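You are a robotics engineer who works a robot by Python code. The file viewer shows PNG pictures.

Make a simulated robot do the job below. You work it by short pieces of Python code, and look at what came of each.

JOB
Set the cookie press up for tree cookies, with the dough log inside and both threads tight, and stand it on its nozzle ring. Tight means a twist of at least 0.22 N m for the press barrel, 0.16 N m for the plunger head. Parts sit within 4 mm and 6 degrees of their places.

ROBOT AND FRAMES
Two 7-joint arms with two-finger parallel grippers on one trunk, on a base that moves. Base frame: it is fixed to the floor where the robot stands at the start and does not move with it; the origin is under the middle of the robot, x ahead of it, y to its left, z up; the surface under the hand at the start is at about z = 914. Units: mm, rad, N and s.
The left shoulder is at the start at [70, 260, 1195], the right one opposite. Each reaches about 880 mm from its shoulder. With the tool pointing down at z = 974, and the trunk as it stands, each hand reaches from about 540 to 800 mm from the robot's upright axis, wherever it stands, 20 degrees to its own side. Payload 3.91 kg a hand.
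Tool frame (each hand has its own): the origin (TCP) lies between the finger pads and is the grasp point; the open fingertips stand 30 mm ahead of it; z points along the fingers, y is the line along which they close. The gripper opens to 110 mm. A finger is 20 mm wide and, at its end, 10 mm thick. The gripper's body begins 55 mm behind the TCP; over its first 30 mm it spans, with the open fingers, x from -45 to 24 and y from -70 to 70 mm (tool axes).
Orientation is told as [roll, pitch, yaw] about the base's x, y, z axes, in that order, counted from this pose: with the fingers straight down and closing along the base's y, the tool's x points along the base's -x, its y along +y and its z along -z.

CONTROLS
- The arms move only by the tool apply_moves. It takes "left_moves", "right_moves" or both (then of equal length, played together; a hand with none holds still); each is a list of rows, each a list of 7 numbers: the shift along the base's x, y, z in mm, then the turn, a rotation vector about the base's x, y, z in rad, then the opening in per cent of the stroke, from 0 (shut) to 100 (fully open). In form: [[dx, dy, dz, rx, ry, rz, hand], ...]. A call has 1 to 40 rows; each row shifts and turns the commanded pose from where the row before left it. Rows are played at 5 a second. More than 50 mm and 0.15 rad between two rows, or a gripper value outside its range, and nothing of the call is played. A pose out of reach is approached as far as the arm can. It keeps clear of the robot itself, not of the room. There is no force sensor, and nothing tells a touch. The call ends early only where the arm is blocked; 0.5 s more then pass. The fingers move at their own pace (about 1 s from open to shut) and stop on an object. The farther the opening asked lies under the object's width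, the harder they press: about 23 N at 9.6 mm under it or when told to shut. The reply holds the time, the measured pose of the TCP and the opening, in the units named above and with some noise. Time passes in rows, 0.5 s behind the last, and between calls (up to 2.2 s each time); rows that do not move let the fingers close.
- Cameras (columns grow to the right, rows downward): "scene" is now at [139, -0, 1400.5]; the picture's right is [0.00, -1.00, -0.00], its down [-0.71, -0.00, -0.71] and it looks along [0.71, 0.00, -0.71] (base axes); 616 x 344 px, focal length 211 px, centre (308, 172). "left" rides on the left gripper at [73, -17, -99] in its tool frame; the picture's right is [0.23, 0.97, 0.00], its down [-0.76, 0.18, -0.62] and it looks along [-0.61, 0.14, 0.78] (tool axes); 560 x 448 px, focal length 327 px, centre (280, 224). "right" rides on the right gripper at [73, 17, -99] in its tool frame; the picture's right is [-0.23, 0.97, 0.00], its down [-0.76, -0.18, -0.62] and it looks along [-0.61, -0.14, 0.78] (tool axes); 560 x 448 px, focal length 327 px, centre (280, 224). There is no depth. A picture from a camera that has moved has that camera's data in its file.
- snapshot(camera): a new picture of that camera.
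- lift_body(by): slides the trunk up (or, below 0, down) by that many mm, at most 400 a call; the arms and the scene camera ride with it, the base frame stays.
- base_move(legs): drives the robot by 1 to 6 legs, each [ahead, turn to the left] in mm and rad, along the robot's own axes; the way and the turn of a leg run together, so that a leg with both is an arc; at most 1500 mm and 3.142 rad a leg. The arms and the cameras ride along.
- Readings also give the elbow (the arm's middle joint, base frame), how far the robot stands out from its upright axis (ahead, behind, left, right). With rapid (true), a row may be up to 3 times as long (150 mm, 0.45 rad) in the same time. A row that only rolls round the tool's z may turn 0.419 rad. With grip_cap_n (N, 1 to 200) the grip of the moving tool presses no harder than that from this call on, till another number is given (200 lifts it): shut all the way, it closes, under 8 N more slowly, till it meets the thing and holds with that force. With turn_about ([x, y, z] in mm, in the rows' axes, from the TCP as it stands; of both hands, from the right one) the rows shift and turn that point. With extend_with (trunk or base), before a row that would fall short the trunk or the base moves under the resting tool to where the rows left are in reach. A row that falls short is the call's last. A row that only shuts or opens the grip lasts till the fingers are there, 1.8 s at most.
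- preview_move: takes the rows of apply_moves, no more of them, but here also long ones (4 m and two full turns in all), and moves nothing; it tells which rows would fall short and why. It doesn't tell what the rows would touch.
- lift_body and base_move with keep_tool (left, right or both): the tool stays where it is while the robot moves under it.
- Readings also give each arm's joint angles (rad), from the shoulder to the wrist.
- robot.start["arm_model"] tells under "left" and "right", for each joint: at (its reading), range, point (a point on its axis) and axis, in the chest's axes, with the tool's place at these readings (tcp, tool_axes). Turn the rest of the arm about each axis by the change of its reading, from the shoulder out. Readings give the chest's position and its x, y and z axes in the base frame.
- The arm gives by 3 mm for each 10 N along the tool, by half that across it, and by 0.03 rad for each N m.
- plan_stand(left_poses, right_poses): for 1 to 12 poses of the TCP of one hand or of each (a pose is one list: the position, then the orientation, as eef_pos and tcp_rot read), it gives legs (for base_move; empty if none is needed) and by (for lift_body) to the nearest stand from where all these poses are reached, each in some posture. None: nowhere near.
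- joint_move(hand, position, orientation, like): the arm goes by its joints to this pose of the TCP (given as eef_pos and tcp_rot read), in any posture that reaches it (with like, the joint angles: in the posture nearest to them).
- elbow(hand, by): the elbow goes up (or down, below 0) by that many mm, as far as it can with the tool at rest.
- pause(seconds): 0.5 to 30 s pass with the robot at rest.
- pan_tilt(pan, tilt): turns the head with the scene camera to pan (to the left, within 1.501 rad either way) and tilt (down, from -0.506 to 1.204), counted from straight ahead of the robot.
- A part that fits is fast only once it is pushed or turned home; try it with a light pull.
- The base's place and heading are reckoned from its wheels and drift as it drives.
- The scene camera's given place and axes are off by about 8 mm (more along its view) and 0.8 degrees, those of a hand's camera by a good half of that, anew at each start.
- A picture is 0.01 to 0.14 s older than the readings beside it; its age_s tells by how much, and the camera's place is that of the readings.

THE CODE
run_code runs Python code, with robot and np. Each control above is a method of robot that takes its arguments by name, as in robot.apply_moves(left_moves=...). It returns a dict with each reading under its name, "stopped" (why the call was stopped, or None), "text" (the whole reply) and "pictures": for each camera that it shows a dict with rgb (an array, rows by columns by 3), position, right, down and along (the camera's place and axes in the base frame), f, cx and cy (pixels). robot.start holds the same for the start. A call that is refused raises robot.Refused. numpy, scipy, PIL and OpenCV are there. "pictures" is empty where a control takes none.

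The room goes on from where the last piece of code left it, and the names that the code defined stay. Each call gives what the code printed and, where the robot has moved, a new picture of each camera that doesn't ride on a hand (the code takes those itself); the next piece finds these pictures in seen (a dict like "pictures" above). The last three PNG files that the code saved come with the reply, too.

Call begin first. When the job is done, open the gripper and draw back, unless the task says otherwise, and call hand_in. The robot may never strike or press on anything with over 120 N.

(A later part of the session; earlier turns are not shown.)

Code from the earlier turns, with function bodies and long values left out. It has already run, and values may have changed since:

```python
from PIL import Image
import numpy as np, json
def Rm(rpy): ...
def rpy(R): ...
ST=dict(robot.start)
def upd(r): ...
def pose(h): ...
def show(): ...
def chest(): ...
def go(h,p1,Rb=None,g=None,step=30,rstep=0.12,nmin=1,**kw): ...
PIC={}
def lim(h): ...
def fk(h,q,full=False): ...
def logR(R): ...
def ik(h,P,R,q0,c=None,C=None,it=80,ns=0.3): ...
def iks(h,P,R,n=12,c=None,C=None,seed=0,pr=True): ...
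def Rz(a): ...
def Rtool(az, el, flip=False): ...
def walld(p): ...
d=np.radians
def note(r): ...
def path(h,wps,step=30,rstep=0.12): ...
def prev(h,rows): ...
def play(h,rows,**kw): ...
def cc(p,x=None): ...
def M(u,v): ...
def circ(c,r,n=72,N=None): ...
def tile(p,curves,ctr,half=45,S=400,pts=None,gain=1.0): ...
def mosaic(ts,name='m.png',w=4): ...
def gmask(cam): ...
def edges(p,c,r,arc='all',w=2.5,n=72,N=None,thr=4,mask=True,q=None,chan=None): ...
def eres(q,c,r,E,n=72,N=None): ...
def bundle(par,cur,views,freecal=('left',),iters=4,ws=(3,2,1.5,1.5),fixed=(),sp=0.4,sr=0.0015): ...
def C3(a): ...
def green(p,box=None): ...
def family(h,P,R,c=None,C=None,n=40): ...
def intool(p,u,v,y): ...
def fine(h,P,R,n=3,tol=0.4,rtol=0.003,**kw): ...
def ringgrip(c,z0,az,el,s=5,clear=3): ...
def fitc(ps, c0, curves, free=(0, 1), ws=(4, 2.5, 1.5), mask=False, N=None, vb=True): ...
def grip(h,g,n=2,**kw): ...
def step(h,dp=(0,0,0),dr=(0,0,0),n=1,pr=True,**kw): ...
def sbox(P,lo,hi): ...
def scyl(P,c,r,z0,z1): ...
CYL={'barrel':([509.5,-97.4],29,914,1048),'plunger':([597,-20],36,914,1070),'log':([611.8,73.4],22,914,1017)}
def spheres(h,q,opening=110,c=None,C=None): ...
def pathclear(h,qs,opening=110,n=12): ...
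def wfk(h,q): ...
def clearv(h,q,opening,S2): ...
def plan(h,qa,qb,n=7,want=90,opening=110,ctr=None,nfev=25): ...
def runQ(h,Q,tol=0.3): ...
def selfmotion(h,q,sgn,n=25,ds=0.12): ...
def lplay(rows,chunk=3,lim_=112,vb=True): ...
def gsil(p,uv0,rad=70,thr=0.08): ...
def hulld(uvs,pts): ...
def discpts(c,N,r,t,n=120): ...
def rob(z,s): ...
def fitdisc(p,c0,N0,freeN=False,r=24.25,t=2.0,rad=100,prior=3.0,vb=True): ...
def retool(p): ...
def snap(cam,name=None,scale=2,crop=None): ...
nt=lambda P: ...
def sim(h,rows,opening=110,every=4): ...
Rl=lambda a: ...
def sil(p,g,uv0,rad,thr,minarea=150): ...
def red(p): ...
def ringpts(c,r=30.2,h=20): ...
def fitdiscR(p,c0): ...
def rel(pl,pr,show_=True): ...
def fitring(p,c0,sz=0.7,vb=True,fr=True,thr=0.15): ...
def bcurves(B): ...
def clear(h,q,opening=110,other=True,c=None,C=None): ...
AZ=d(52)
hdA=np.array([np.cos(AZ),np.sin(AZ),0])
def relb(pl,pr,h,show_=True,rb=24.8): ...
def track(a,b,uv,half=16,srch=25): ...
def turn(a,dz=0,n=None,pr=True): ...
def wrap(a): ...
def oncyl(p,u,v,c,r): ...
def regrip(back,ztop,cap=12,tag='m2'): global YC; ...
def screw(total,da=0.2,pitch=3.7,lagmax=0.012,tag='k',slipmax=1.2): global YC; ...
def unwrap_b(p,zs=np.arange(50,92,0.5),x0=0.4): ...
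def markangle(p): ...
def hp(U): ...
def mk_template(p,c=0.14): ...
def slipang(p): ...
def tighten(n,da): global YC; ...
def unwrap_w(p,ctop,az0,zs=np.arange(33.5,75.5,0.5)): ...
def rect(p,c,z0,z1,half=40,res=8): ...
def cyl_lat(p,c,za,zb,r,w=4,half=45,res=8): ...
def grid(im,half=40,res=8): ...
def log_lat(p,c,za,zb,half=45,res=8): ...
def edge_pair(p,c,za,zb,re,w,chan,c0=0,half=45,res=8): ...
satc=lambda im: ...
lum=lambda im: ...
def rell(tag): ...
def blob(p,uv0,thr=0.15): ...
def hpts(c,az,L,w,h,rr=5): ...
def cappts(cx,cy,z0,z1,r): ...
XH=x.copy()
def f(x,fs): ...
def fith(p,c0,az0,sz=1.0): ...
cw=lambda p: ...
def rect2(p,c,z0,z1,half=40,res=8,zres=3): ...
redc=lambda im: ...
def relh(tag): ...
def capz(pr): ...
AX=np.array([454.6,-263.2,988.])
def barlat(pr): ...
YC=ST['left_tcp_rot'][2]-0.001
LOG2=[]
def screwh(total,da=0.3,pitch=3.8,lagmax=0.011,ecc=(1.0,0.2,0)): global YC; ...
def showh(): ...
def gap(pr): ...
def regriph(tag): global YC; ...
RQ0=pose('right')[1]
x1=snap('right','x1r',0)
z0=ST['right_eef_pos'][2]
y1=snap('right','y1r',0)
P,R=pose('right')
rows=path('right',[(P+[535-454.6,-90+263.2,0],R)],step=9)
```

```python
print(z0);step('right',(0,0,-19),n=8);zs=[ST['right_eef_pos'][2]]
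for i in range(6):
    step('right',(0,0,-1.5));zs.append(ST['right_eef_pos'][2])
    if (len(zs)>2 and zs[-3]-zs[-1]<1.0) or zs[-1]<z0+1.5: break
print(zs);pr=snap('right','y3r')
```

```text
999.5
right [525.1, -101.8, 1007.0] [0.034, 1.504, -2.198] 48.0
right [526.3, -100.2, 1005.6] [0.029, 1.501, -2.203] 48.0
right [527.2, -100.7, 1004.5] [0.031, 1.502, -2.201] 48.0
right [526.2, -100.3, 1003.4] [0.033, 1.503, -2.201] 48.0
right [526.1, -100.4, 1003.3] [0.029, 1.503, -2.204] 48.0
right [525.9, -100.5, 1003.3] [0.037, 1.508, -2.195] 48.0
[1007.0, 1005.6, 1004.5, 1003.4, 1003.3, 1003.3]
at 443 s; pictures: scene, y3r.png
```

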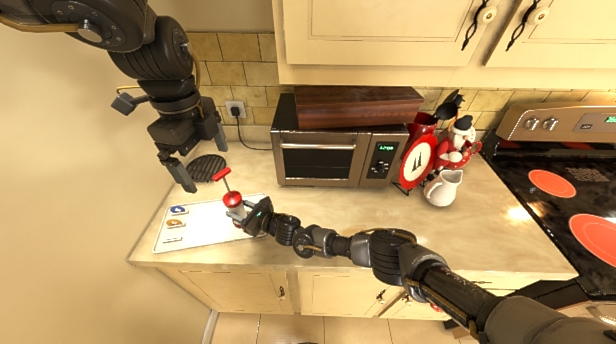

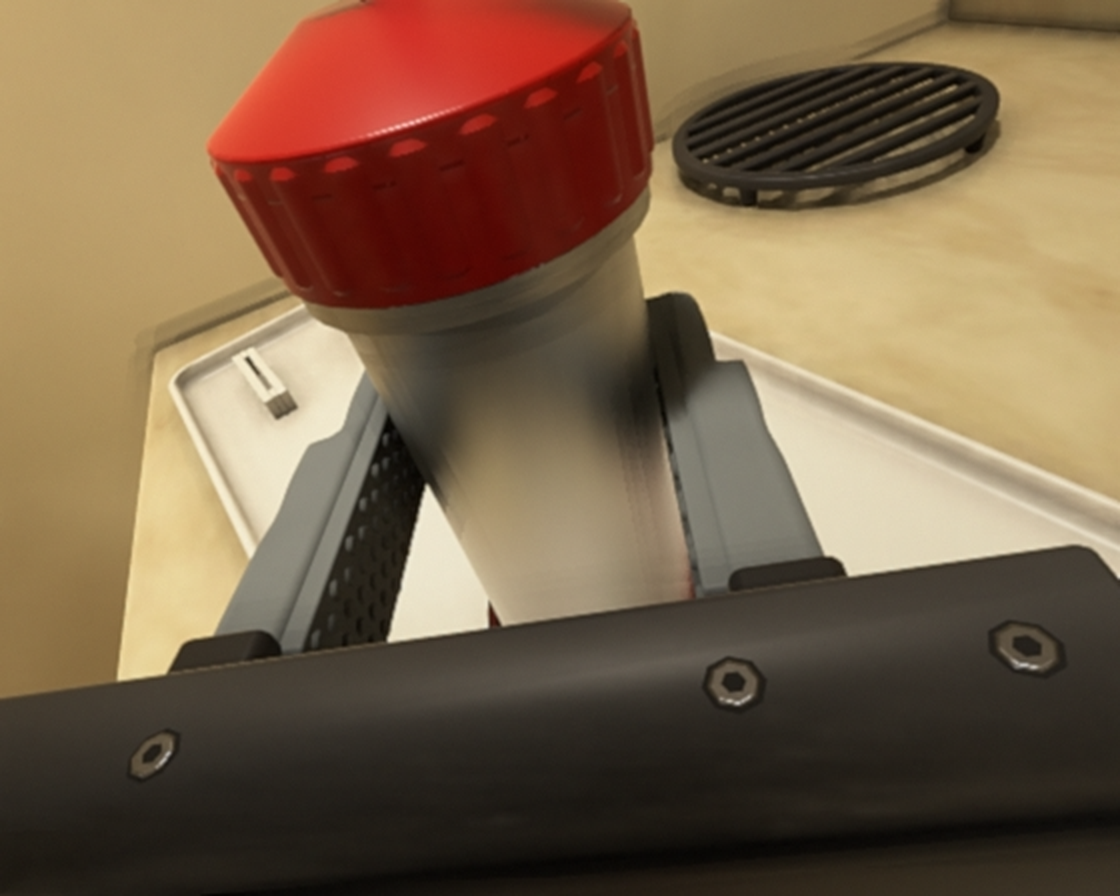

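```python
step('right',(0,0,2.0));grip('right',50,3);grip('right',85,3);pr=snap('right','z0r',0)
step('right',-hdA*70,n=7);P,R=pose('right')
rows=path('right',[(P-hdA*110+[0,0,85],Rtool(AZ,d(-3)),100)],step=18);sim('right',rows,110,20);play('right',rows);upd(robot.pause(seconds=2))
pr=snap('right','z1r');sc5=snap('scene','z1s',6,(145,140,305,265));show()
PX=np.array([535.,-89,1000]);Image.fromarray(grid(rect2(pr,PX,890,1130,60,4,4),60,4)).save('m.png')
```

```text
right [526.1, -100.4, 1003.3] [0.002, 1.501, -2.229] 48.0
right opening 55.1 [525.9, -99.4, 1002.3]
right opening 93.3 [526.2, -99.2, 1002.1]
right [485.7, -156.7, 1003.2] [0.006, 1.502, -2.228] 93.3
7 [ 418. -243. 1088.] [ 0.84  0.43 -1.74  1.79  0.51 -0.09 -2.33] 0.0 0.67
{'wall': (370, 'finger'), 'counter': (48, 'wrist'), 'oven': (122, 'finger'), 'cab': (279, 'cam'), 'decor': (180, 'elbow'), 'arm': (213, 'cam')}
left [419.1, -106.8, 1326.9] [0.006, 0.0, -2.001] open 109.6 q [2.37, 0.489, -2.021, 2.053, -1.208, 0.588, 1.288] elb [339.5, 124.3, 1633.0]
right [415.3, -242.7, 1089.9] [3.128, 1.516, 0.895] open 110.2 q [0.829, 0.431, -1.735, 1.803, 0.513, -0.089, -2.344] elb [182.4, -665.4, 1146.2]
t 452.3 chest [-61.3, -213.9, 1393.8] base [-59.2, -213.8, -0.204] out [545.0, 284.0, 488.0, 456.0]
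at 452 s; pictures: scene, z1r.png, z1s.png, m.png
```

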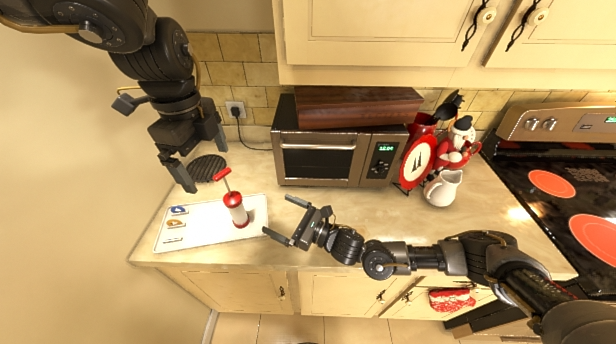

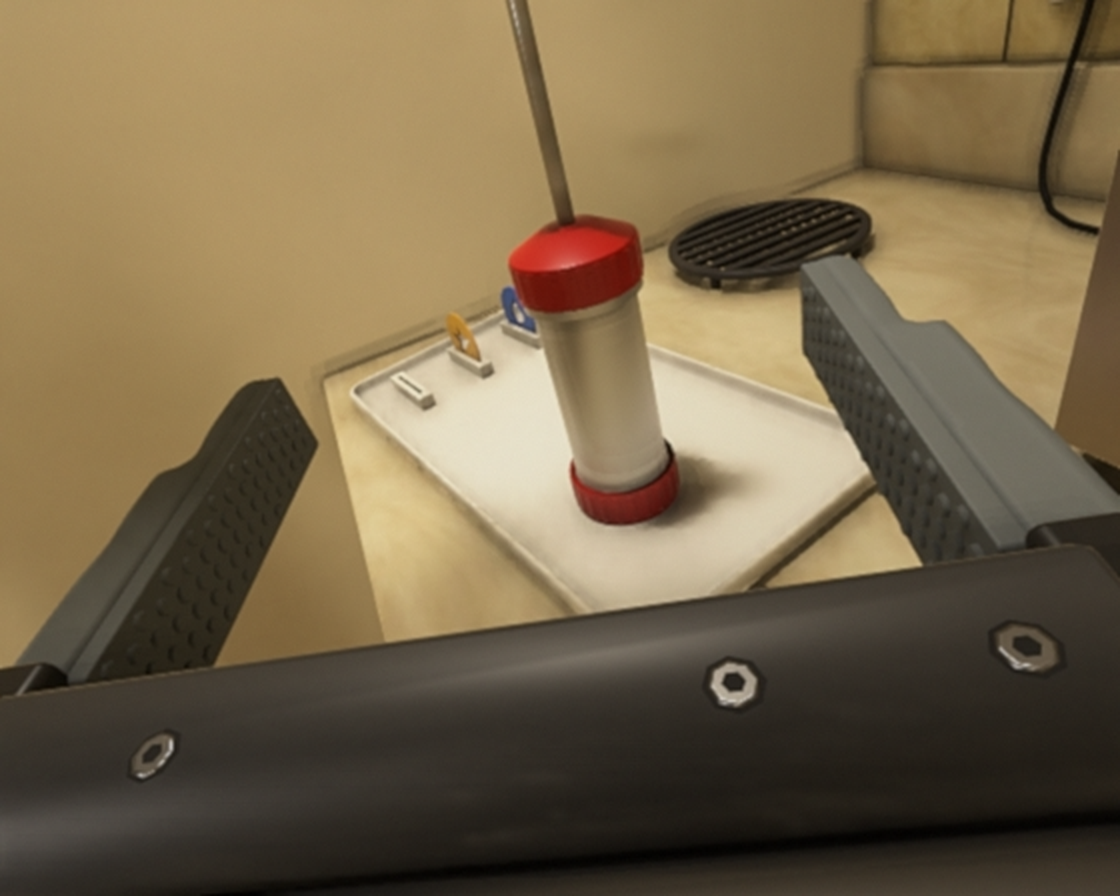

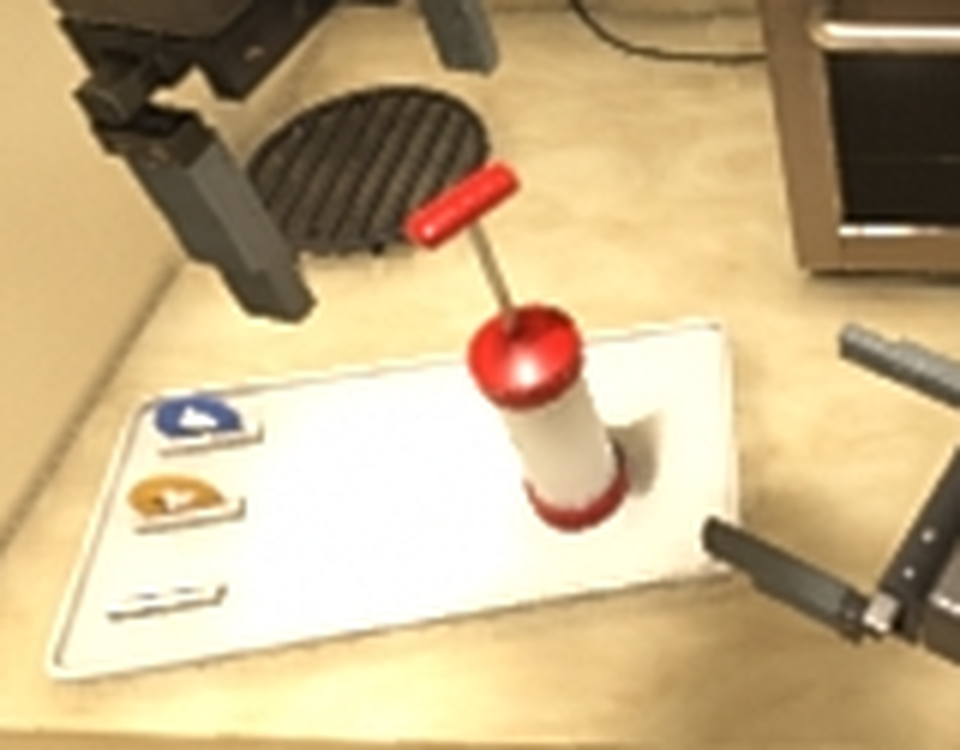

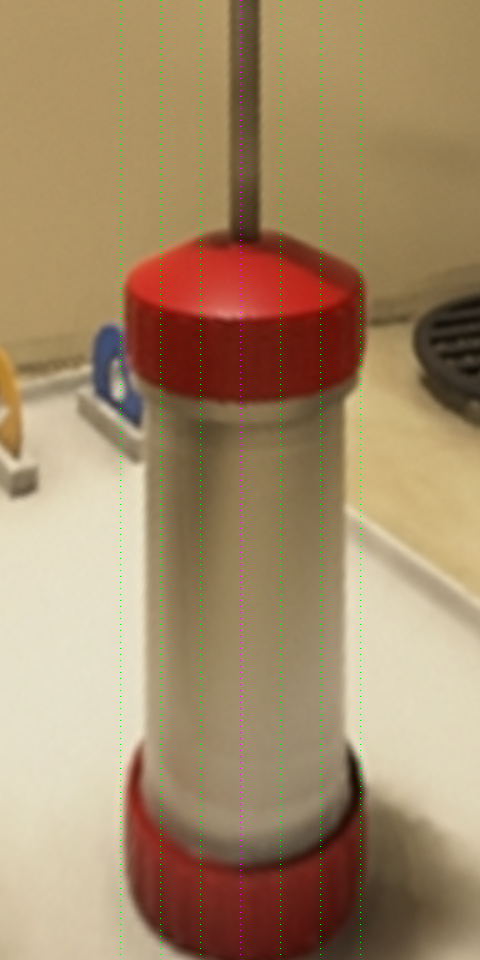

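```python
rgz=fitring(pr,[535,-89,937.2]);PX=np.array([rgz[0],rgz[1],937.2]);CYL['press']=(PX,30,914,1180)
Rh=Rm([0,0,-0.9]);rows=path('left',[([PX[0],PX[1],1260],Rh,45),([PX[0],PX[1],1228],Rh)],step=20);sim('left',rows,50,20);lplay(rows,chunk=5);upd(robot.pause(seconds=0.5))
pl=snap('left','aa',0);P,R=pl['tcp'];ct=fitc(pl,[PX[0],PX[1],1062.5],[(0,29.3,'all')],free=(0,1),ws=(6,4,2.5,1.5));print(R.T@(ct-P))
H=np.array([ct[0],ct[1],1169.]);mosaic([tile(pl,[circ(ct,29.3,50),hpts(H,-0.9,*XH[4:7])[::2]],ct+[0,0,60],120,900)])
```

```text
ring [534.36 -92.78 937.16] dr -1.91
11 [ 534.  -93. 1228.] [ 2.11  0.43 -2.2   1.67 -1.14  0.45  2.06] 0.0 0.33
{'wall': (87, 'elbow'), 'counter': (282, 'finger'), 'oven': (139, 'body'), 'cab': (116, 'wrist'), 'decor': (605, 'body'), 'press': (17, 'finger'), 'arm': (169, 'finger')}
[477.5, -99.8, 1296.8] [2.258, 0.471, -2.082, 1.855, -1.239, 0.536, 1.641] [362.1, 112.9, 1603.0] 178
[534.6, -94.4, 1263.9] [2.136, 0.44, -2.112, 1.627, -1.262, 0.494, 2.0] [389.4, 99.0, 1570.3] 185
[536.1, -93.7, 1230.1] [2.073, 0.449, -2.114, 1.639, -1.23, 0.431, 2.012] [396.0, 98.3, 1551.8] 184
fit [ 533.56  -88.99 1062.5 ] n 58 med 0.7
[  4.395   1.426 168.632]
at 457 s; pictures: scene, m.png
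```

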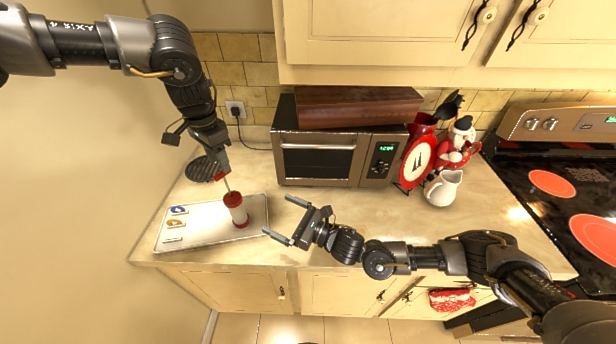

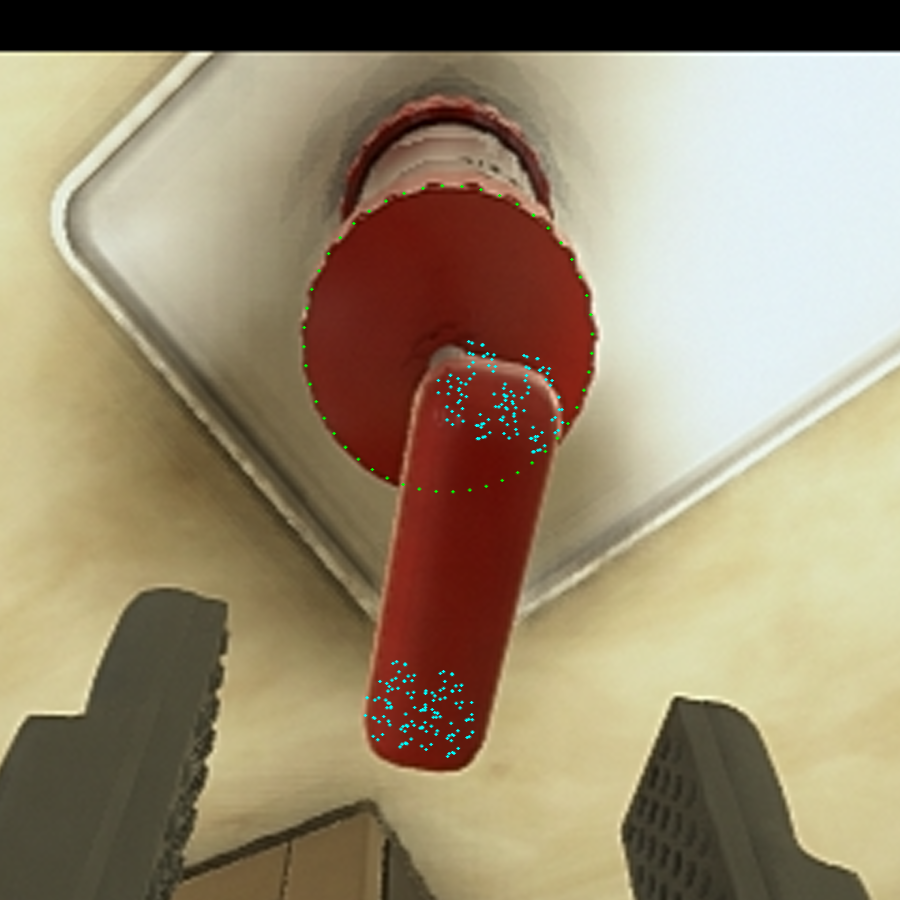

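```python
PX=np.array([534.8,-89.8,937.2]);CYL['press']=(PX,30,914,1180)
Pg,Rr2=ringgrip(PX,917.5,AZ,d(33),s=4,clear=4)
rows=path('right',[(Pg-hdA*75+[0,0,45],Rr2,72),(Pg-hdA*30+[0,0,14],Rr2),(Pg+[0,0,5],Rr2)],step=12,rstep=0.08);sim('right',rows,80,8);play('right',rows);upd(robot.pause(seconds=0.5))
pr=snap('right','abr');rg=fitc(pr,PX,[(-19.5,30.0,'near'),(0,25.63,'near')],ws=(5,3,2,1.2));P,R=pr['tcp'];print(R.T@(rg-P),'want',Rr2.T@(PX-Pg))
mosaic([tile(pr,[circ(rg,25.63,50),circ(rg-[0,0,19.5],30,50)],rg,120,800,gain=1.3)])
```

```text
7 [ 458. -188. 1024.] [ 0.98  0.25 -1.75  1.63  0.11 -0.39 -2.08] 0.0 0.65
15 [ 501. -133.  966.] [ 1.01 -0.01 -1.74  1.24 -0.15 -0.33 -1.93] 0.0 0.39
19 [ 525. -102.  951.] [ 0.99 -0.14 -1.73  0.99 -0.15 -0.22 -1.96] 0.0 0.26
{'wall': (305, 'finger'), 'counter': (15, 'finger'), 'oven': (121, 'body'), 'cab': (237, 'elbow'), 'decor': (159, 'elbow'), 'press': (6, 'finger'), 'arm': (96, 'cam')}
fit [534.41 -89.77 937.2 ] n 34 med 0.46
[-1.795  1.454 19.096] want [ 0.989  0.    18.094]
at 462 s; pictures: scene, abr.png, m.png
```

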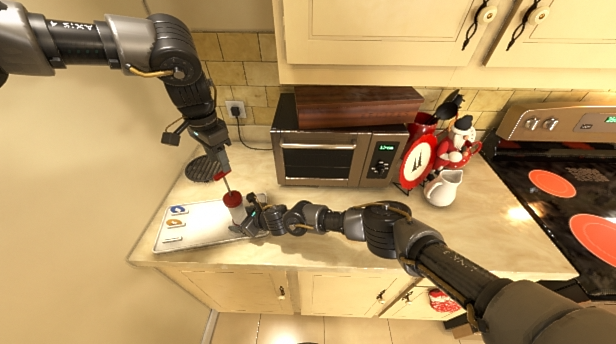

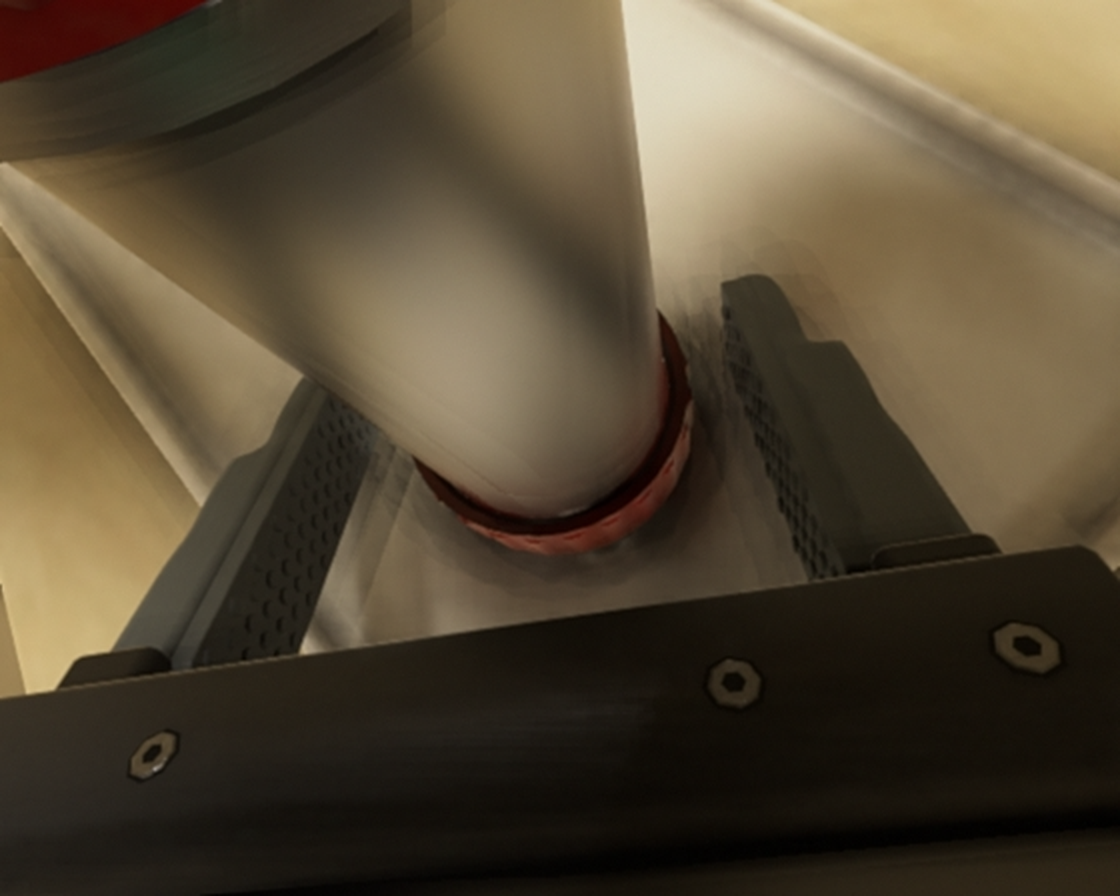

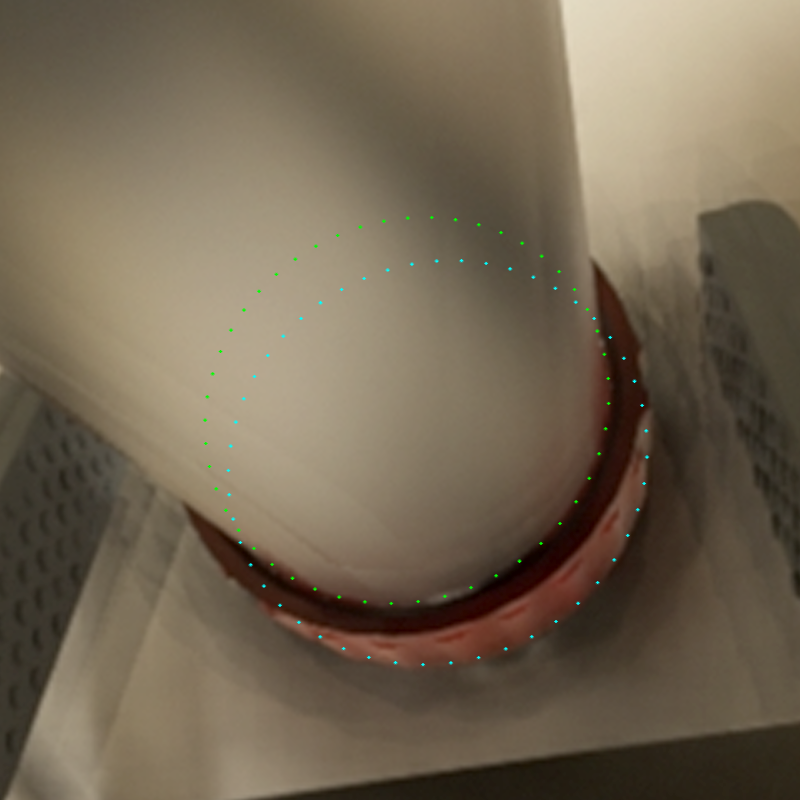

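```python
step('right',np.array([0,0,-3.])+R[:,1]*1.1,n=2);grip('right',58,2);grip('right',0,2,grip_cap_n=200)
upd(robot.pause(seconds=0.5));pl=snap('left','ac',0);P,R=pl['tcp'];ct=fitc(pl,[PX[0],PX[1],1062.5],[(0,29.3,'all')],free=(0,1),ws=(6,4,2.5,1.5));e=R.T@(ct-P)-np.array([1.2,0,122]);print(e)
step('left',R@e,(0,0,0.025),n=6)
for i in range(3):
    upd(robot.pause(seconds=0.5));pl=snap('left','ad',0);P,R=pl['tcp'];ct=fitc(pl,ct,[(0,29.3,'all')],free=(0,1),ws=(5,3,2,1.5));e=R.T@(ct-P)-np.array([1.2,0,122]);print(e.round(2))
    if np.abs(e[:2]).max()<1.0 or np.abs(e[:2]).max()>5: break
    step('left',R@(e*[.7,.7,0]),n=2)
H=P+R@(np.array([0,0,15.])+e);yw=ST['left_tcp_rot'][2];mosaic([tile(pl,[circ(ct,29.3,50),hpts(H,yw,*XH[4:7])],ct+[0,0,70],130,900)])
```

```text
right [525.4, -100.9, 945.4] [0.005, 0.994, -2.227] 79.0
right opening 64.1 [525.5, -101.4, 946.7]
right opening 58.1 [525.3, -101.3, 946.7]
fit [ 533.19  -88.36 1062.5 ] n 58 med 0.78
[ 3.817  1.809 46.731]
left [535.0, -89.7, 1181.7] [-0.004, -0.002, -0.875] 49.4
fit [ 533.83  -89.03 1062.5 ] n 56 med 0.34
[-1.02 -0.55 -2.78]
left [534.0, -91.6, 1182.9] [-0.004, -0.002, -0.875] 49.4
fit [ 533.39  -89.33 1062.5 ] n 55 med 0.41
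[ 0.48  1.01 -2.56]
left [535.2, -90.6, 1184.0] [-0.006, -0.002, -0.875] 49.4
fit [ 533.13  -87.26 1062.5 ] n 56 med 0.5
[-0.26 -0.01 -1.33]
at 469 s; pictures: scene, m.png
```

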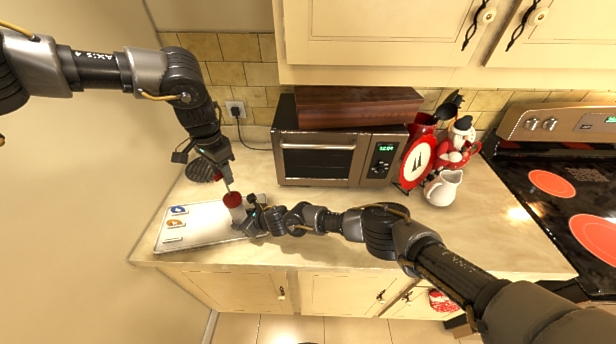

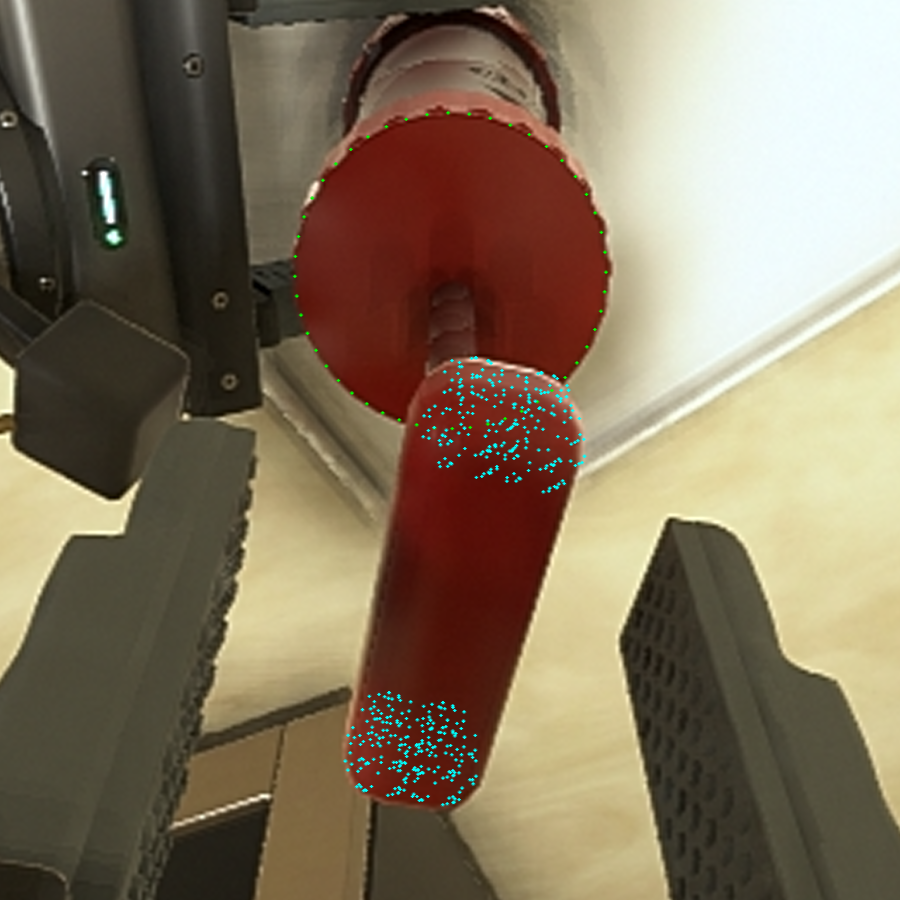

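```python
YC=ST['left_tcp_rot'][2];RQ0=pose('right')[1];ref=snap('right','aer',0)
grip('left',22,2);grip('left',0,2);print('lag',round(wrap(ST['left_tcp_rot'][2]-YC),4),(logR(pose('right')[1]@RQ0.T)*1000).round(1));refl=snap('left','ae',0)
for i in range(10):
    step('left',(0,0,0),(0,0,-0.02),pr=False);YC-=0.02;lag=wrap(ST['left_tcp_rot'][2]-YC);pr=snap('right','afr',0);pl=snap('left','af',0);rz=logR(pose('right')[1]@RQ0.T)*1000
    print(i,'yaw %.3f lag %.4f open %.1f'%(YC,lag,ST['left_opening']),'R',rz.round(1),ST['right_opening'],'ring',track(ref,pr,(300,262),10,10)[0].round(1),'handle',track(refl,pl,(295,135),16,8)[0].round(1))
    if lag>0.019 or ST['left_opening']>19 or rz[2]<-19: break
```

```text
left opening 24.2 [535.4, -90.4, 1183.8]
left opening 17.3 [535.5, -90.4, 1183.8]
lag 0.0 [0. 0. 0.]
0 yaw -0.895 lag 0.0090 open 17.3 R [ 2.6  0.1 -3.5] 58.1 ring [ 0.4 -0.3] handle [-0.1 -0.1]
1 yaw -0.915 lag 0.0030 open 17.3 R [ 3.3  0.9 -1.8] 58.1 ring [ 0.6 -0.3] handle [-0.1 -0.1]
2 yaw -0.935 lag 0.0080 open 17.3 R [ 2.6  0.1 -5.5] 58.1 ring [ 0.6 -0.3] handle [-0.1 -0.1]
3 yaw -0.955 lag 0.0050 open 17.3 R [ 2.5  1.5 -6.8] 58.1 ring [ 0.6 -0.3] handle [-0.1 -0.1]
4 yaw -0.975 lag 0.0100 open 17.3 R [ 3.4 -0.6 -7.5] 58.1 ring [ 0.6 -0.3] handle [-0.1 -0.1]
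5 yaw -0.995 lag 0.0110 open 17.3 R [ 3.7 -0.1 -6.6] 58.1 ring [ 0.6 -0.3] handle [-0.1 -0.1]
6 yaw -1.015 lag 0.0080 open 17.3 R [ 3.7 -0.1 -6.6] 58.1 ring [ 0.6 -0.3] handle [0.1 0.1]
7 yaw -1.035 lag 0.0110 open 17.3 R [ 4.4  0.7 -6. ] 58.1 ring [ 0.6 -0.3] handle [-0.1 -0.1]
8 yaw -1.055 lag 0.0140 open 17.3 R [  2.    2.6 -10. ] 58.1 ring [ 0.6 -0.3] handle [0.1 0.1]
9 yaw -1.075 lag 0.0100 open 17.3 R [  4.4   0.7 -11. ] 58.1 ring [ 0.6 -0.3] handle [-0.1 -0.1]
at 477 s; pictures: scene
```

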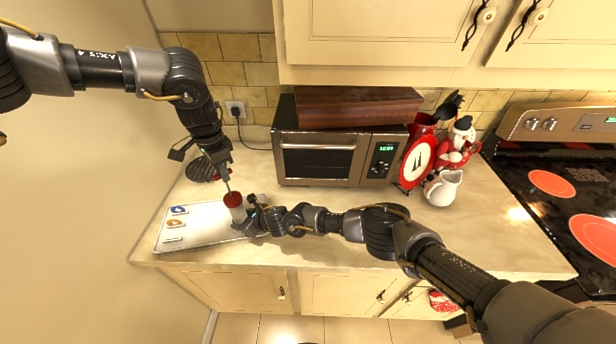

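```python
def cropim(p,box,k,g=1.0):
    im=np.array(Image.fromarray(p['rgb']).crop(box).resize(((box[2]-box[0])*k,(box[3]-box[1])*k),Image.BICUBIC));return np.clip(255*(im/255.)**(1/g),0,255).astype(np.uint8)
Image.fromarray(np.vstack([np.hstack([cropim(p,(230,5,330,75),8,1.4) for p in(refl,pl)]),np.hstack([cropim(p,(0,0,400,290),2,1.6) for p in(ref,pr)])])).save('m.png')
```

```text
at 477 s; pictures: m.png
```

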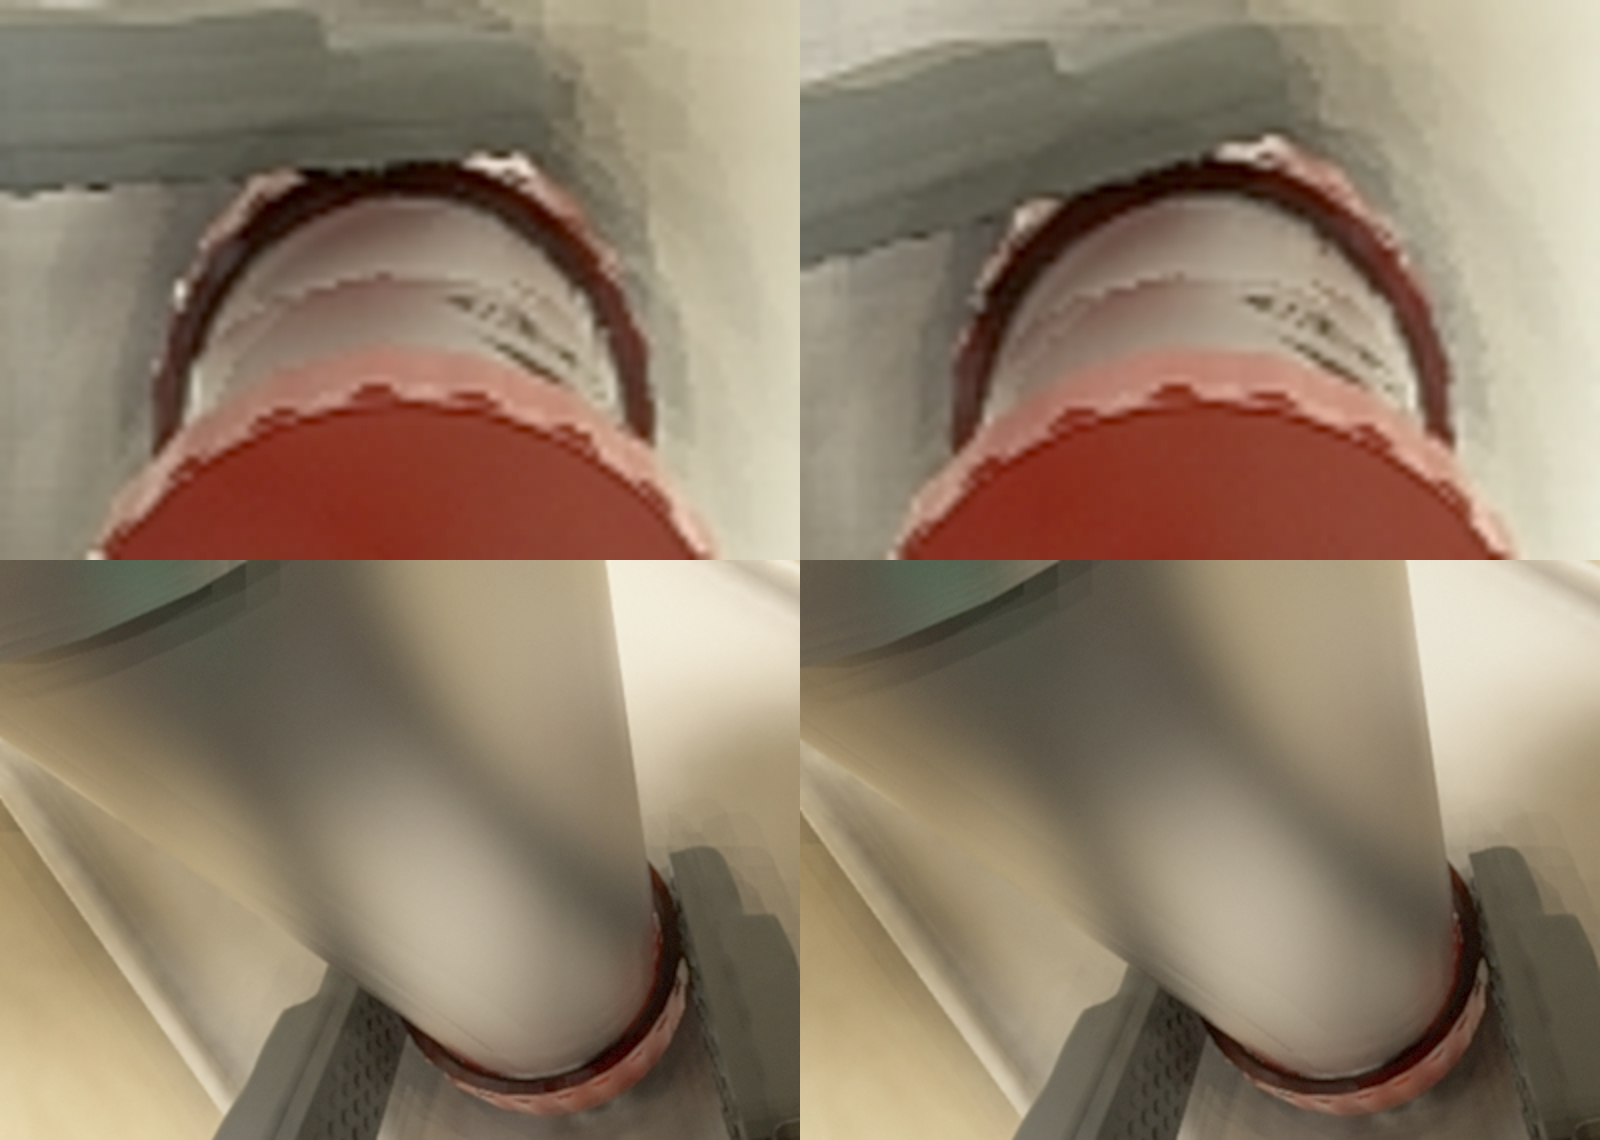

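```python
def twist(n,da=0.02,lagmax=0.02):
    global YC
    for i in range(n):
        step('left',(0,0,0),(0,0,-da),pr=False);YC-=da;lag=wrap(ST['left_tcp_rot'][2]-YC);pr=snap('right','agr',0);pl=snap('left','ag',0);rz=logR(pose('right')[1]@RQ0.T)*1000
        print(i,'yaw %.3f lag %.4f open %.1f'%(YC,lag,ST['left_opening']),'R',rz.round(1),ST['right_opening'],'ring',track(ref,pr,(300,262),10,10)[0].round(1),'handle',track(refl,pl,(295,135),16,8)[0].round(1),'mark',track(refl,pl,(294,45),5,7)[0].round(1))
        if lag>lagmax or ST['left_opening']>19 or rz[2]<-21: break
    return pl,pr
pl,pr=twist(14)
Image.fromarray(np.vstack([np.hstack([cropim(p,(230,5,330,75),8,1.4) for p in(refl,pl)]),np.hstack([cropim(p,(180,170,380,290),4,1.6) for p in(ref,pr)])])).save('m.png')
```

```text
0 yaw -1.095 lag 0.0130 open 17.3 R [ -0.6   2.5 -11.5] 58.1 ring [-0.4  0.3] handle [ 0.1 -0.1] mark [-0.9 -0.1]
1 yaw -1.115 lag 0.0150 open 17.3 R [  1.1  -0.2 -13.2] 58.1 ring [ 0.6 -0.3] handle [ 0.1 -0.1] mark [-0.9  0.1]
2 yaw -1.135 lag 0.0160 open 17.3 R [ -1.5  -0.2 -13.7] 58.1 ring [ 0.6 -0.3] handle [-0.1 -0.1] mark [-1.1 -0.1]
3 yaw -1.155 lag 0.0150 open 17.3 R [ -1.1   0.2 -12.8] 58.1 ring [ 0.6 -0.3] handle [-0.2 -0.1] mark [-1.2 -0.1]
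4 yaw -1.175 lag 0.0180 open 17.5 R [  0.3   0.4 -16.2] 58.1 ring [ 0.6 -0.3] handle [-0.2 -0.1] mark [-1.1 -0.1]
5 yaw -1.195 lag 0.0130 open 17.5 R [  0.6   2.3 -13.7] 58.1 ring [ 0.6 -0.3] handle [-0.1 -0.1] mark [-1.3 -0.1]
6 yaw -1.215 lag 0.0220 open 17.5 R [  0.6   2.3 -14.7] 58.1 ring [-0.4  0.3] handle [-0.2 -0.1] mark [-1.6 -0.1]
at 481 s; pictures: scene, m.png
```

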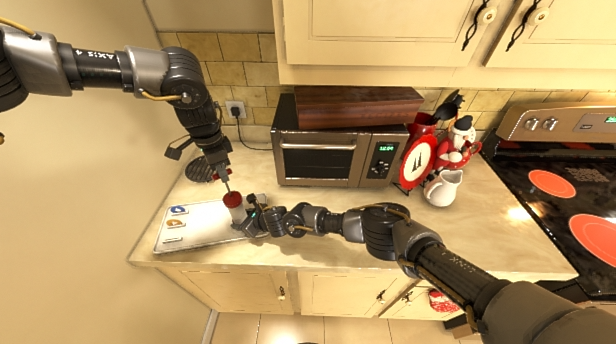

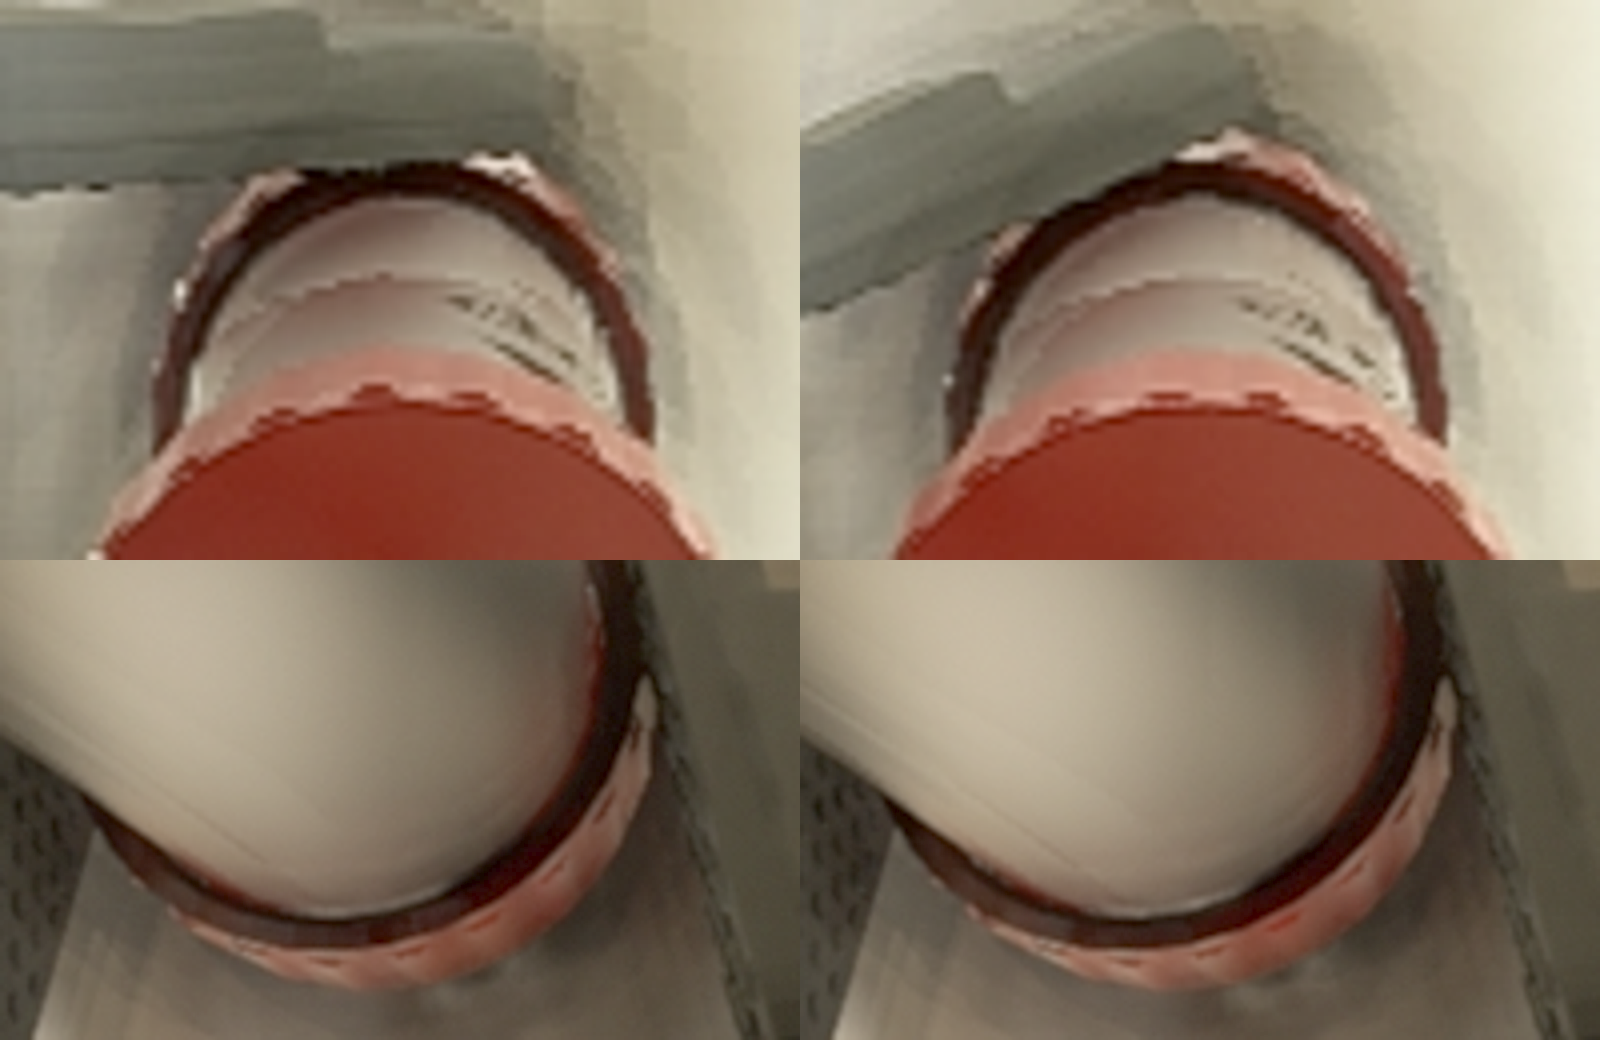

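```python
print(YC)
show()
```

```text
-1.2150000000000003
left [535.4, -90.9, 1182.2] [-0.002, 0.001, -1.193] open 17.5 q [2.009, 0.45, -2.168, 1.663, -1.143, 0.356, 1.751] elb [408.5, 99.5, 1526.0]
right [525.5, -101.2, 946.8] [0.003, 0.992, -2.246] open 58.1 q [0.988, -0.155, -1.758, 0.974, -0.126, -0.227, -1.934] elb [269.1, -461.1, 1185.5]
t 481.4 chest [-62.9, -212.9, 1392.5] base [-59.2, -213.8, -0.204] out [621.0, 284.0, 483.0, 325.0]
at 481 s; pictures: none, as the robot has not moved
```

```python
pl,pr=twist(1,0.015,0.03)
from PIL import Image
Image.fromarray(np.hstack([pl['rgb'],pr['rgb']])).save('st.png')
```

```text
0 yaw -1.230 lag 0.0160 open 17.5 R [ -1.3   3.1 -19.5] 58.1 ring [ 0.4 -0.3] handle [-0.2 -0.1] mark [-1.7 -0.1]
at 482 s; pictures: scene, st.png
```

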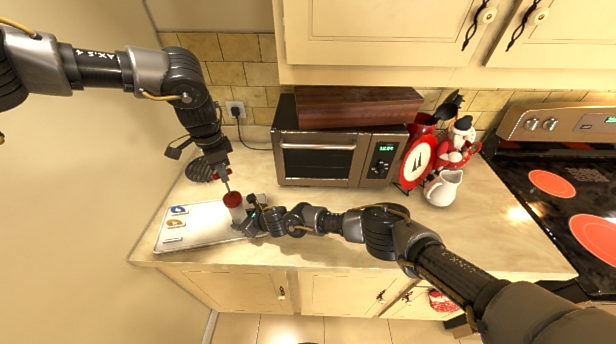

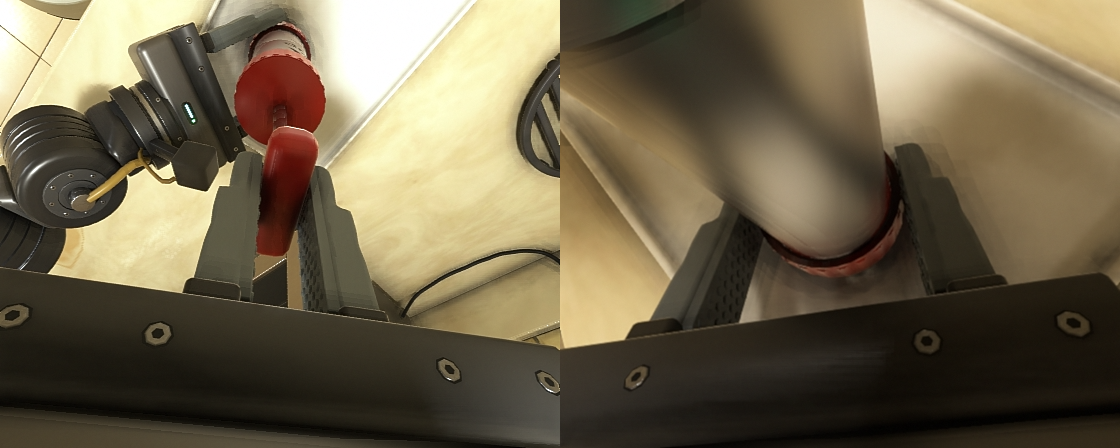

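```python
a_l=snap('left','a_l',0);a_r=snap('right','a_r',0)
grip('left',45,3)
upd(robot.pause(seconds=2.0))
b_l=snap('left','b_l',0);b_r=snap('right','b_r',0)
show()
print('lag',wrap(ST['left_tcp_rot'][2]-YC),'R',(logR(pose('right')[1]@RQ0.T)*1000).round(1))
for nm,p in (('a',(a_l,a_r)),('b',(b_l,b_r))):
    print(nm,'ring',track(ref,p[1],(300,262),10,10)[0].round(1),'handle',track(refl,p[0],(295,135),16,8)[0].round(1),'mark',track(refl,p[0],(294,45),5,7)[0].round(1))
A=np.hstack([a_l['rgb'][:280,180:400],b_l['rgb'][:280,180:400]])
Image.fromarray(A).resize((A.shape[1]*3,A.shape[0]*3),Image.BICUBIC).save('st.png')
```

```text
left opening 49.5 [534.4, -89.6, 1185.4]
left [534.4, -89.5, 1185.4] [-0.004, 0.003, -1.233] open 49.5 q [2.012, 0.45, -2.171, 1.665, -1.14, 0.36, 1.716] elb [408.0, 98.9, 1528.2]
right [525.3, -101.3, 946.7] [0.006, 0.995, -2.226] open 58.1 q [0.99, -0.155, -1.761, 0.967, -0.126, -0.206, -1.939] elb [271.3, -456.6, 1184.8]
t 485.4 chest [-63.0, -213.2, 1392.5] base [-59.2, -213.8, -0.204] out [621.0, 284.0, 483.0, 325.0]
lag -0.0030000000000001137 R [ 1.9 -0.8  2.8]
a ring [ 0.4 -0.3] handle [-0.1 -0.1] mark [-1.7 -0.1]
b ring [ 0.4 -0.3] handle [-2.1 -1.1] mark [-2.1 -0.1]
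at 485 s; pictures: scene, st.png
```

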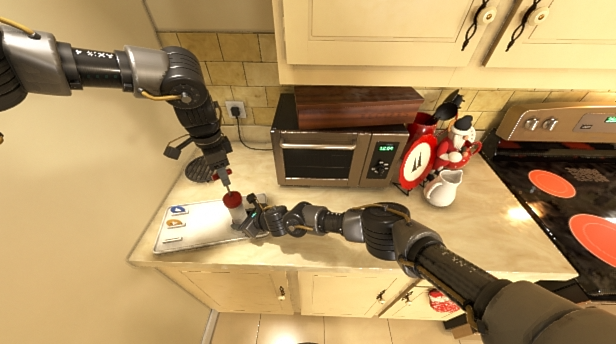

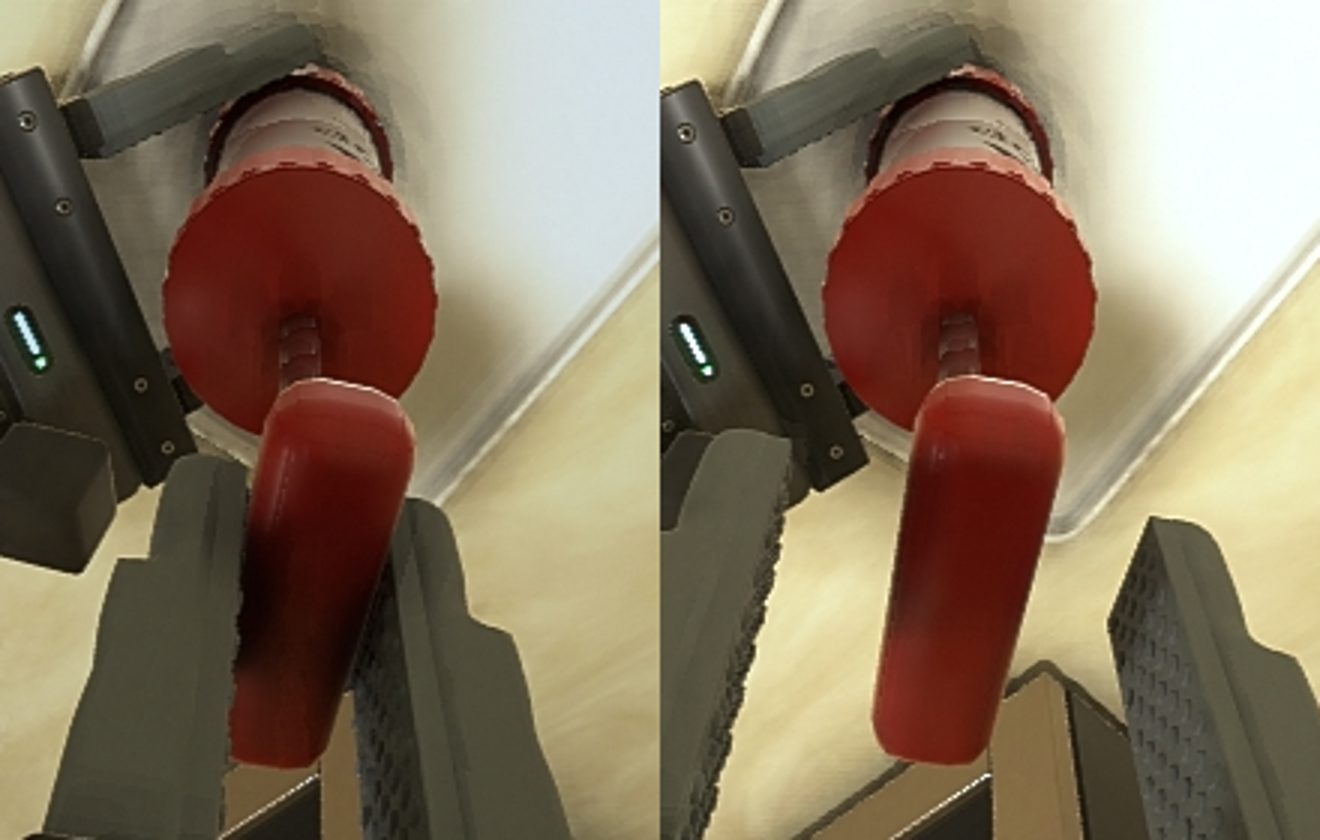

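```python
grip('left',22,2)
grip('left',0,3)
upd(robot.pause(seconds=1.0))
L=[];Rr=[]
for i in range(4):
    upd(robot.pause(seconds=0.5))
    L.append(wrap(ST['left_tcp_rot'][2]-YC));Rr.append(logR(pose('right')[1]@RQ0.T)*1000)
print('lag',np.round(L,4),'R',np.round(np.mean(Rr,0),1),ST['left_opening'],ST['left_eef_pos'])
c_l=snap('left','c_l',0);c_r=snap('right','c_r',0)
print('ring',track(ref,c_r,(300,262),10,10)[0].round(1),'handle',track(refl,c_l,(295,135),16,8)[0].round(1),'mark',track(refl,c_l,(294,45),5,7)[0].round(1))
A=np.hstack([a_l['rgb'][:280,180:400],c_l['rgb'][:280,180:400]])
Image.fromarray(A).resize((A.shape[1]*3,A.shape[0]*3),Image.BICUBIC).save('st.png')
```

```text
left opening 24.8 [534.7, -89.5, 1185.2]
left opening 17.8 [534.7, -89.3, 1185.1]
lag [0.008 0.008 0.008 0.008] R [ 2.9  0.5 -3.6] 18.0 [534.7, -89.3, 1185.1]
ring [ 0.4 -0.4] handle [ 0.4 -0.1] mark [-2.1 -0.1]
at 490 s; pictures: scene, st.png
```

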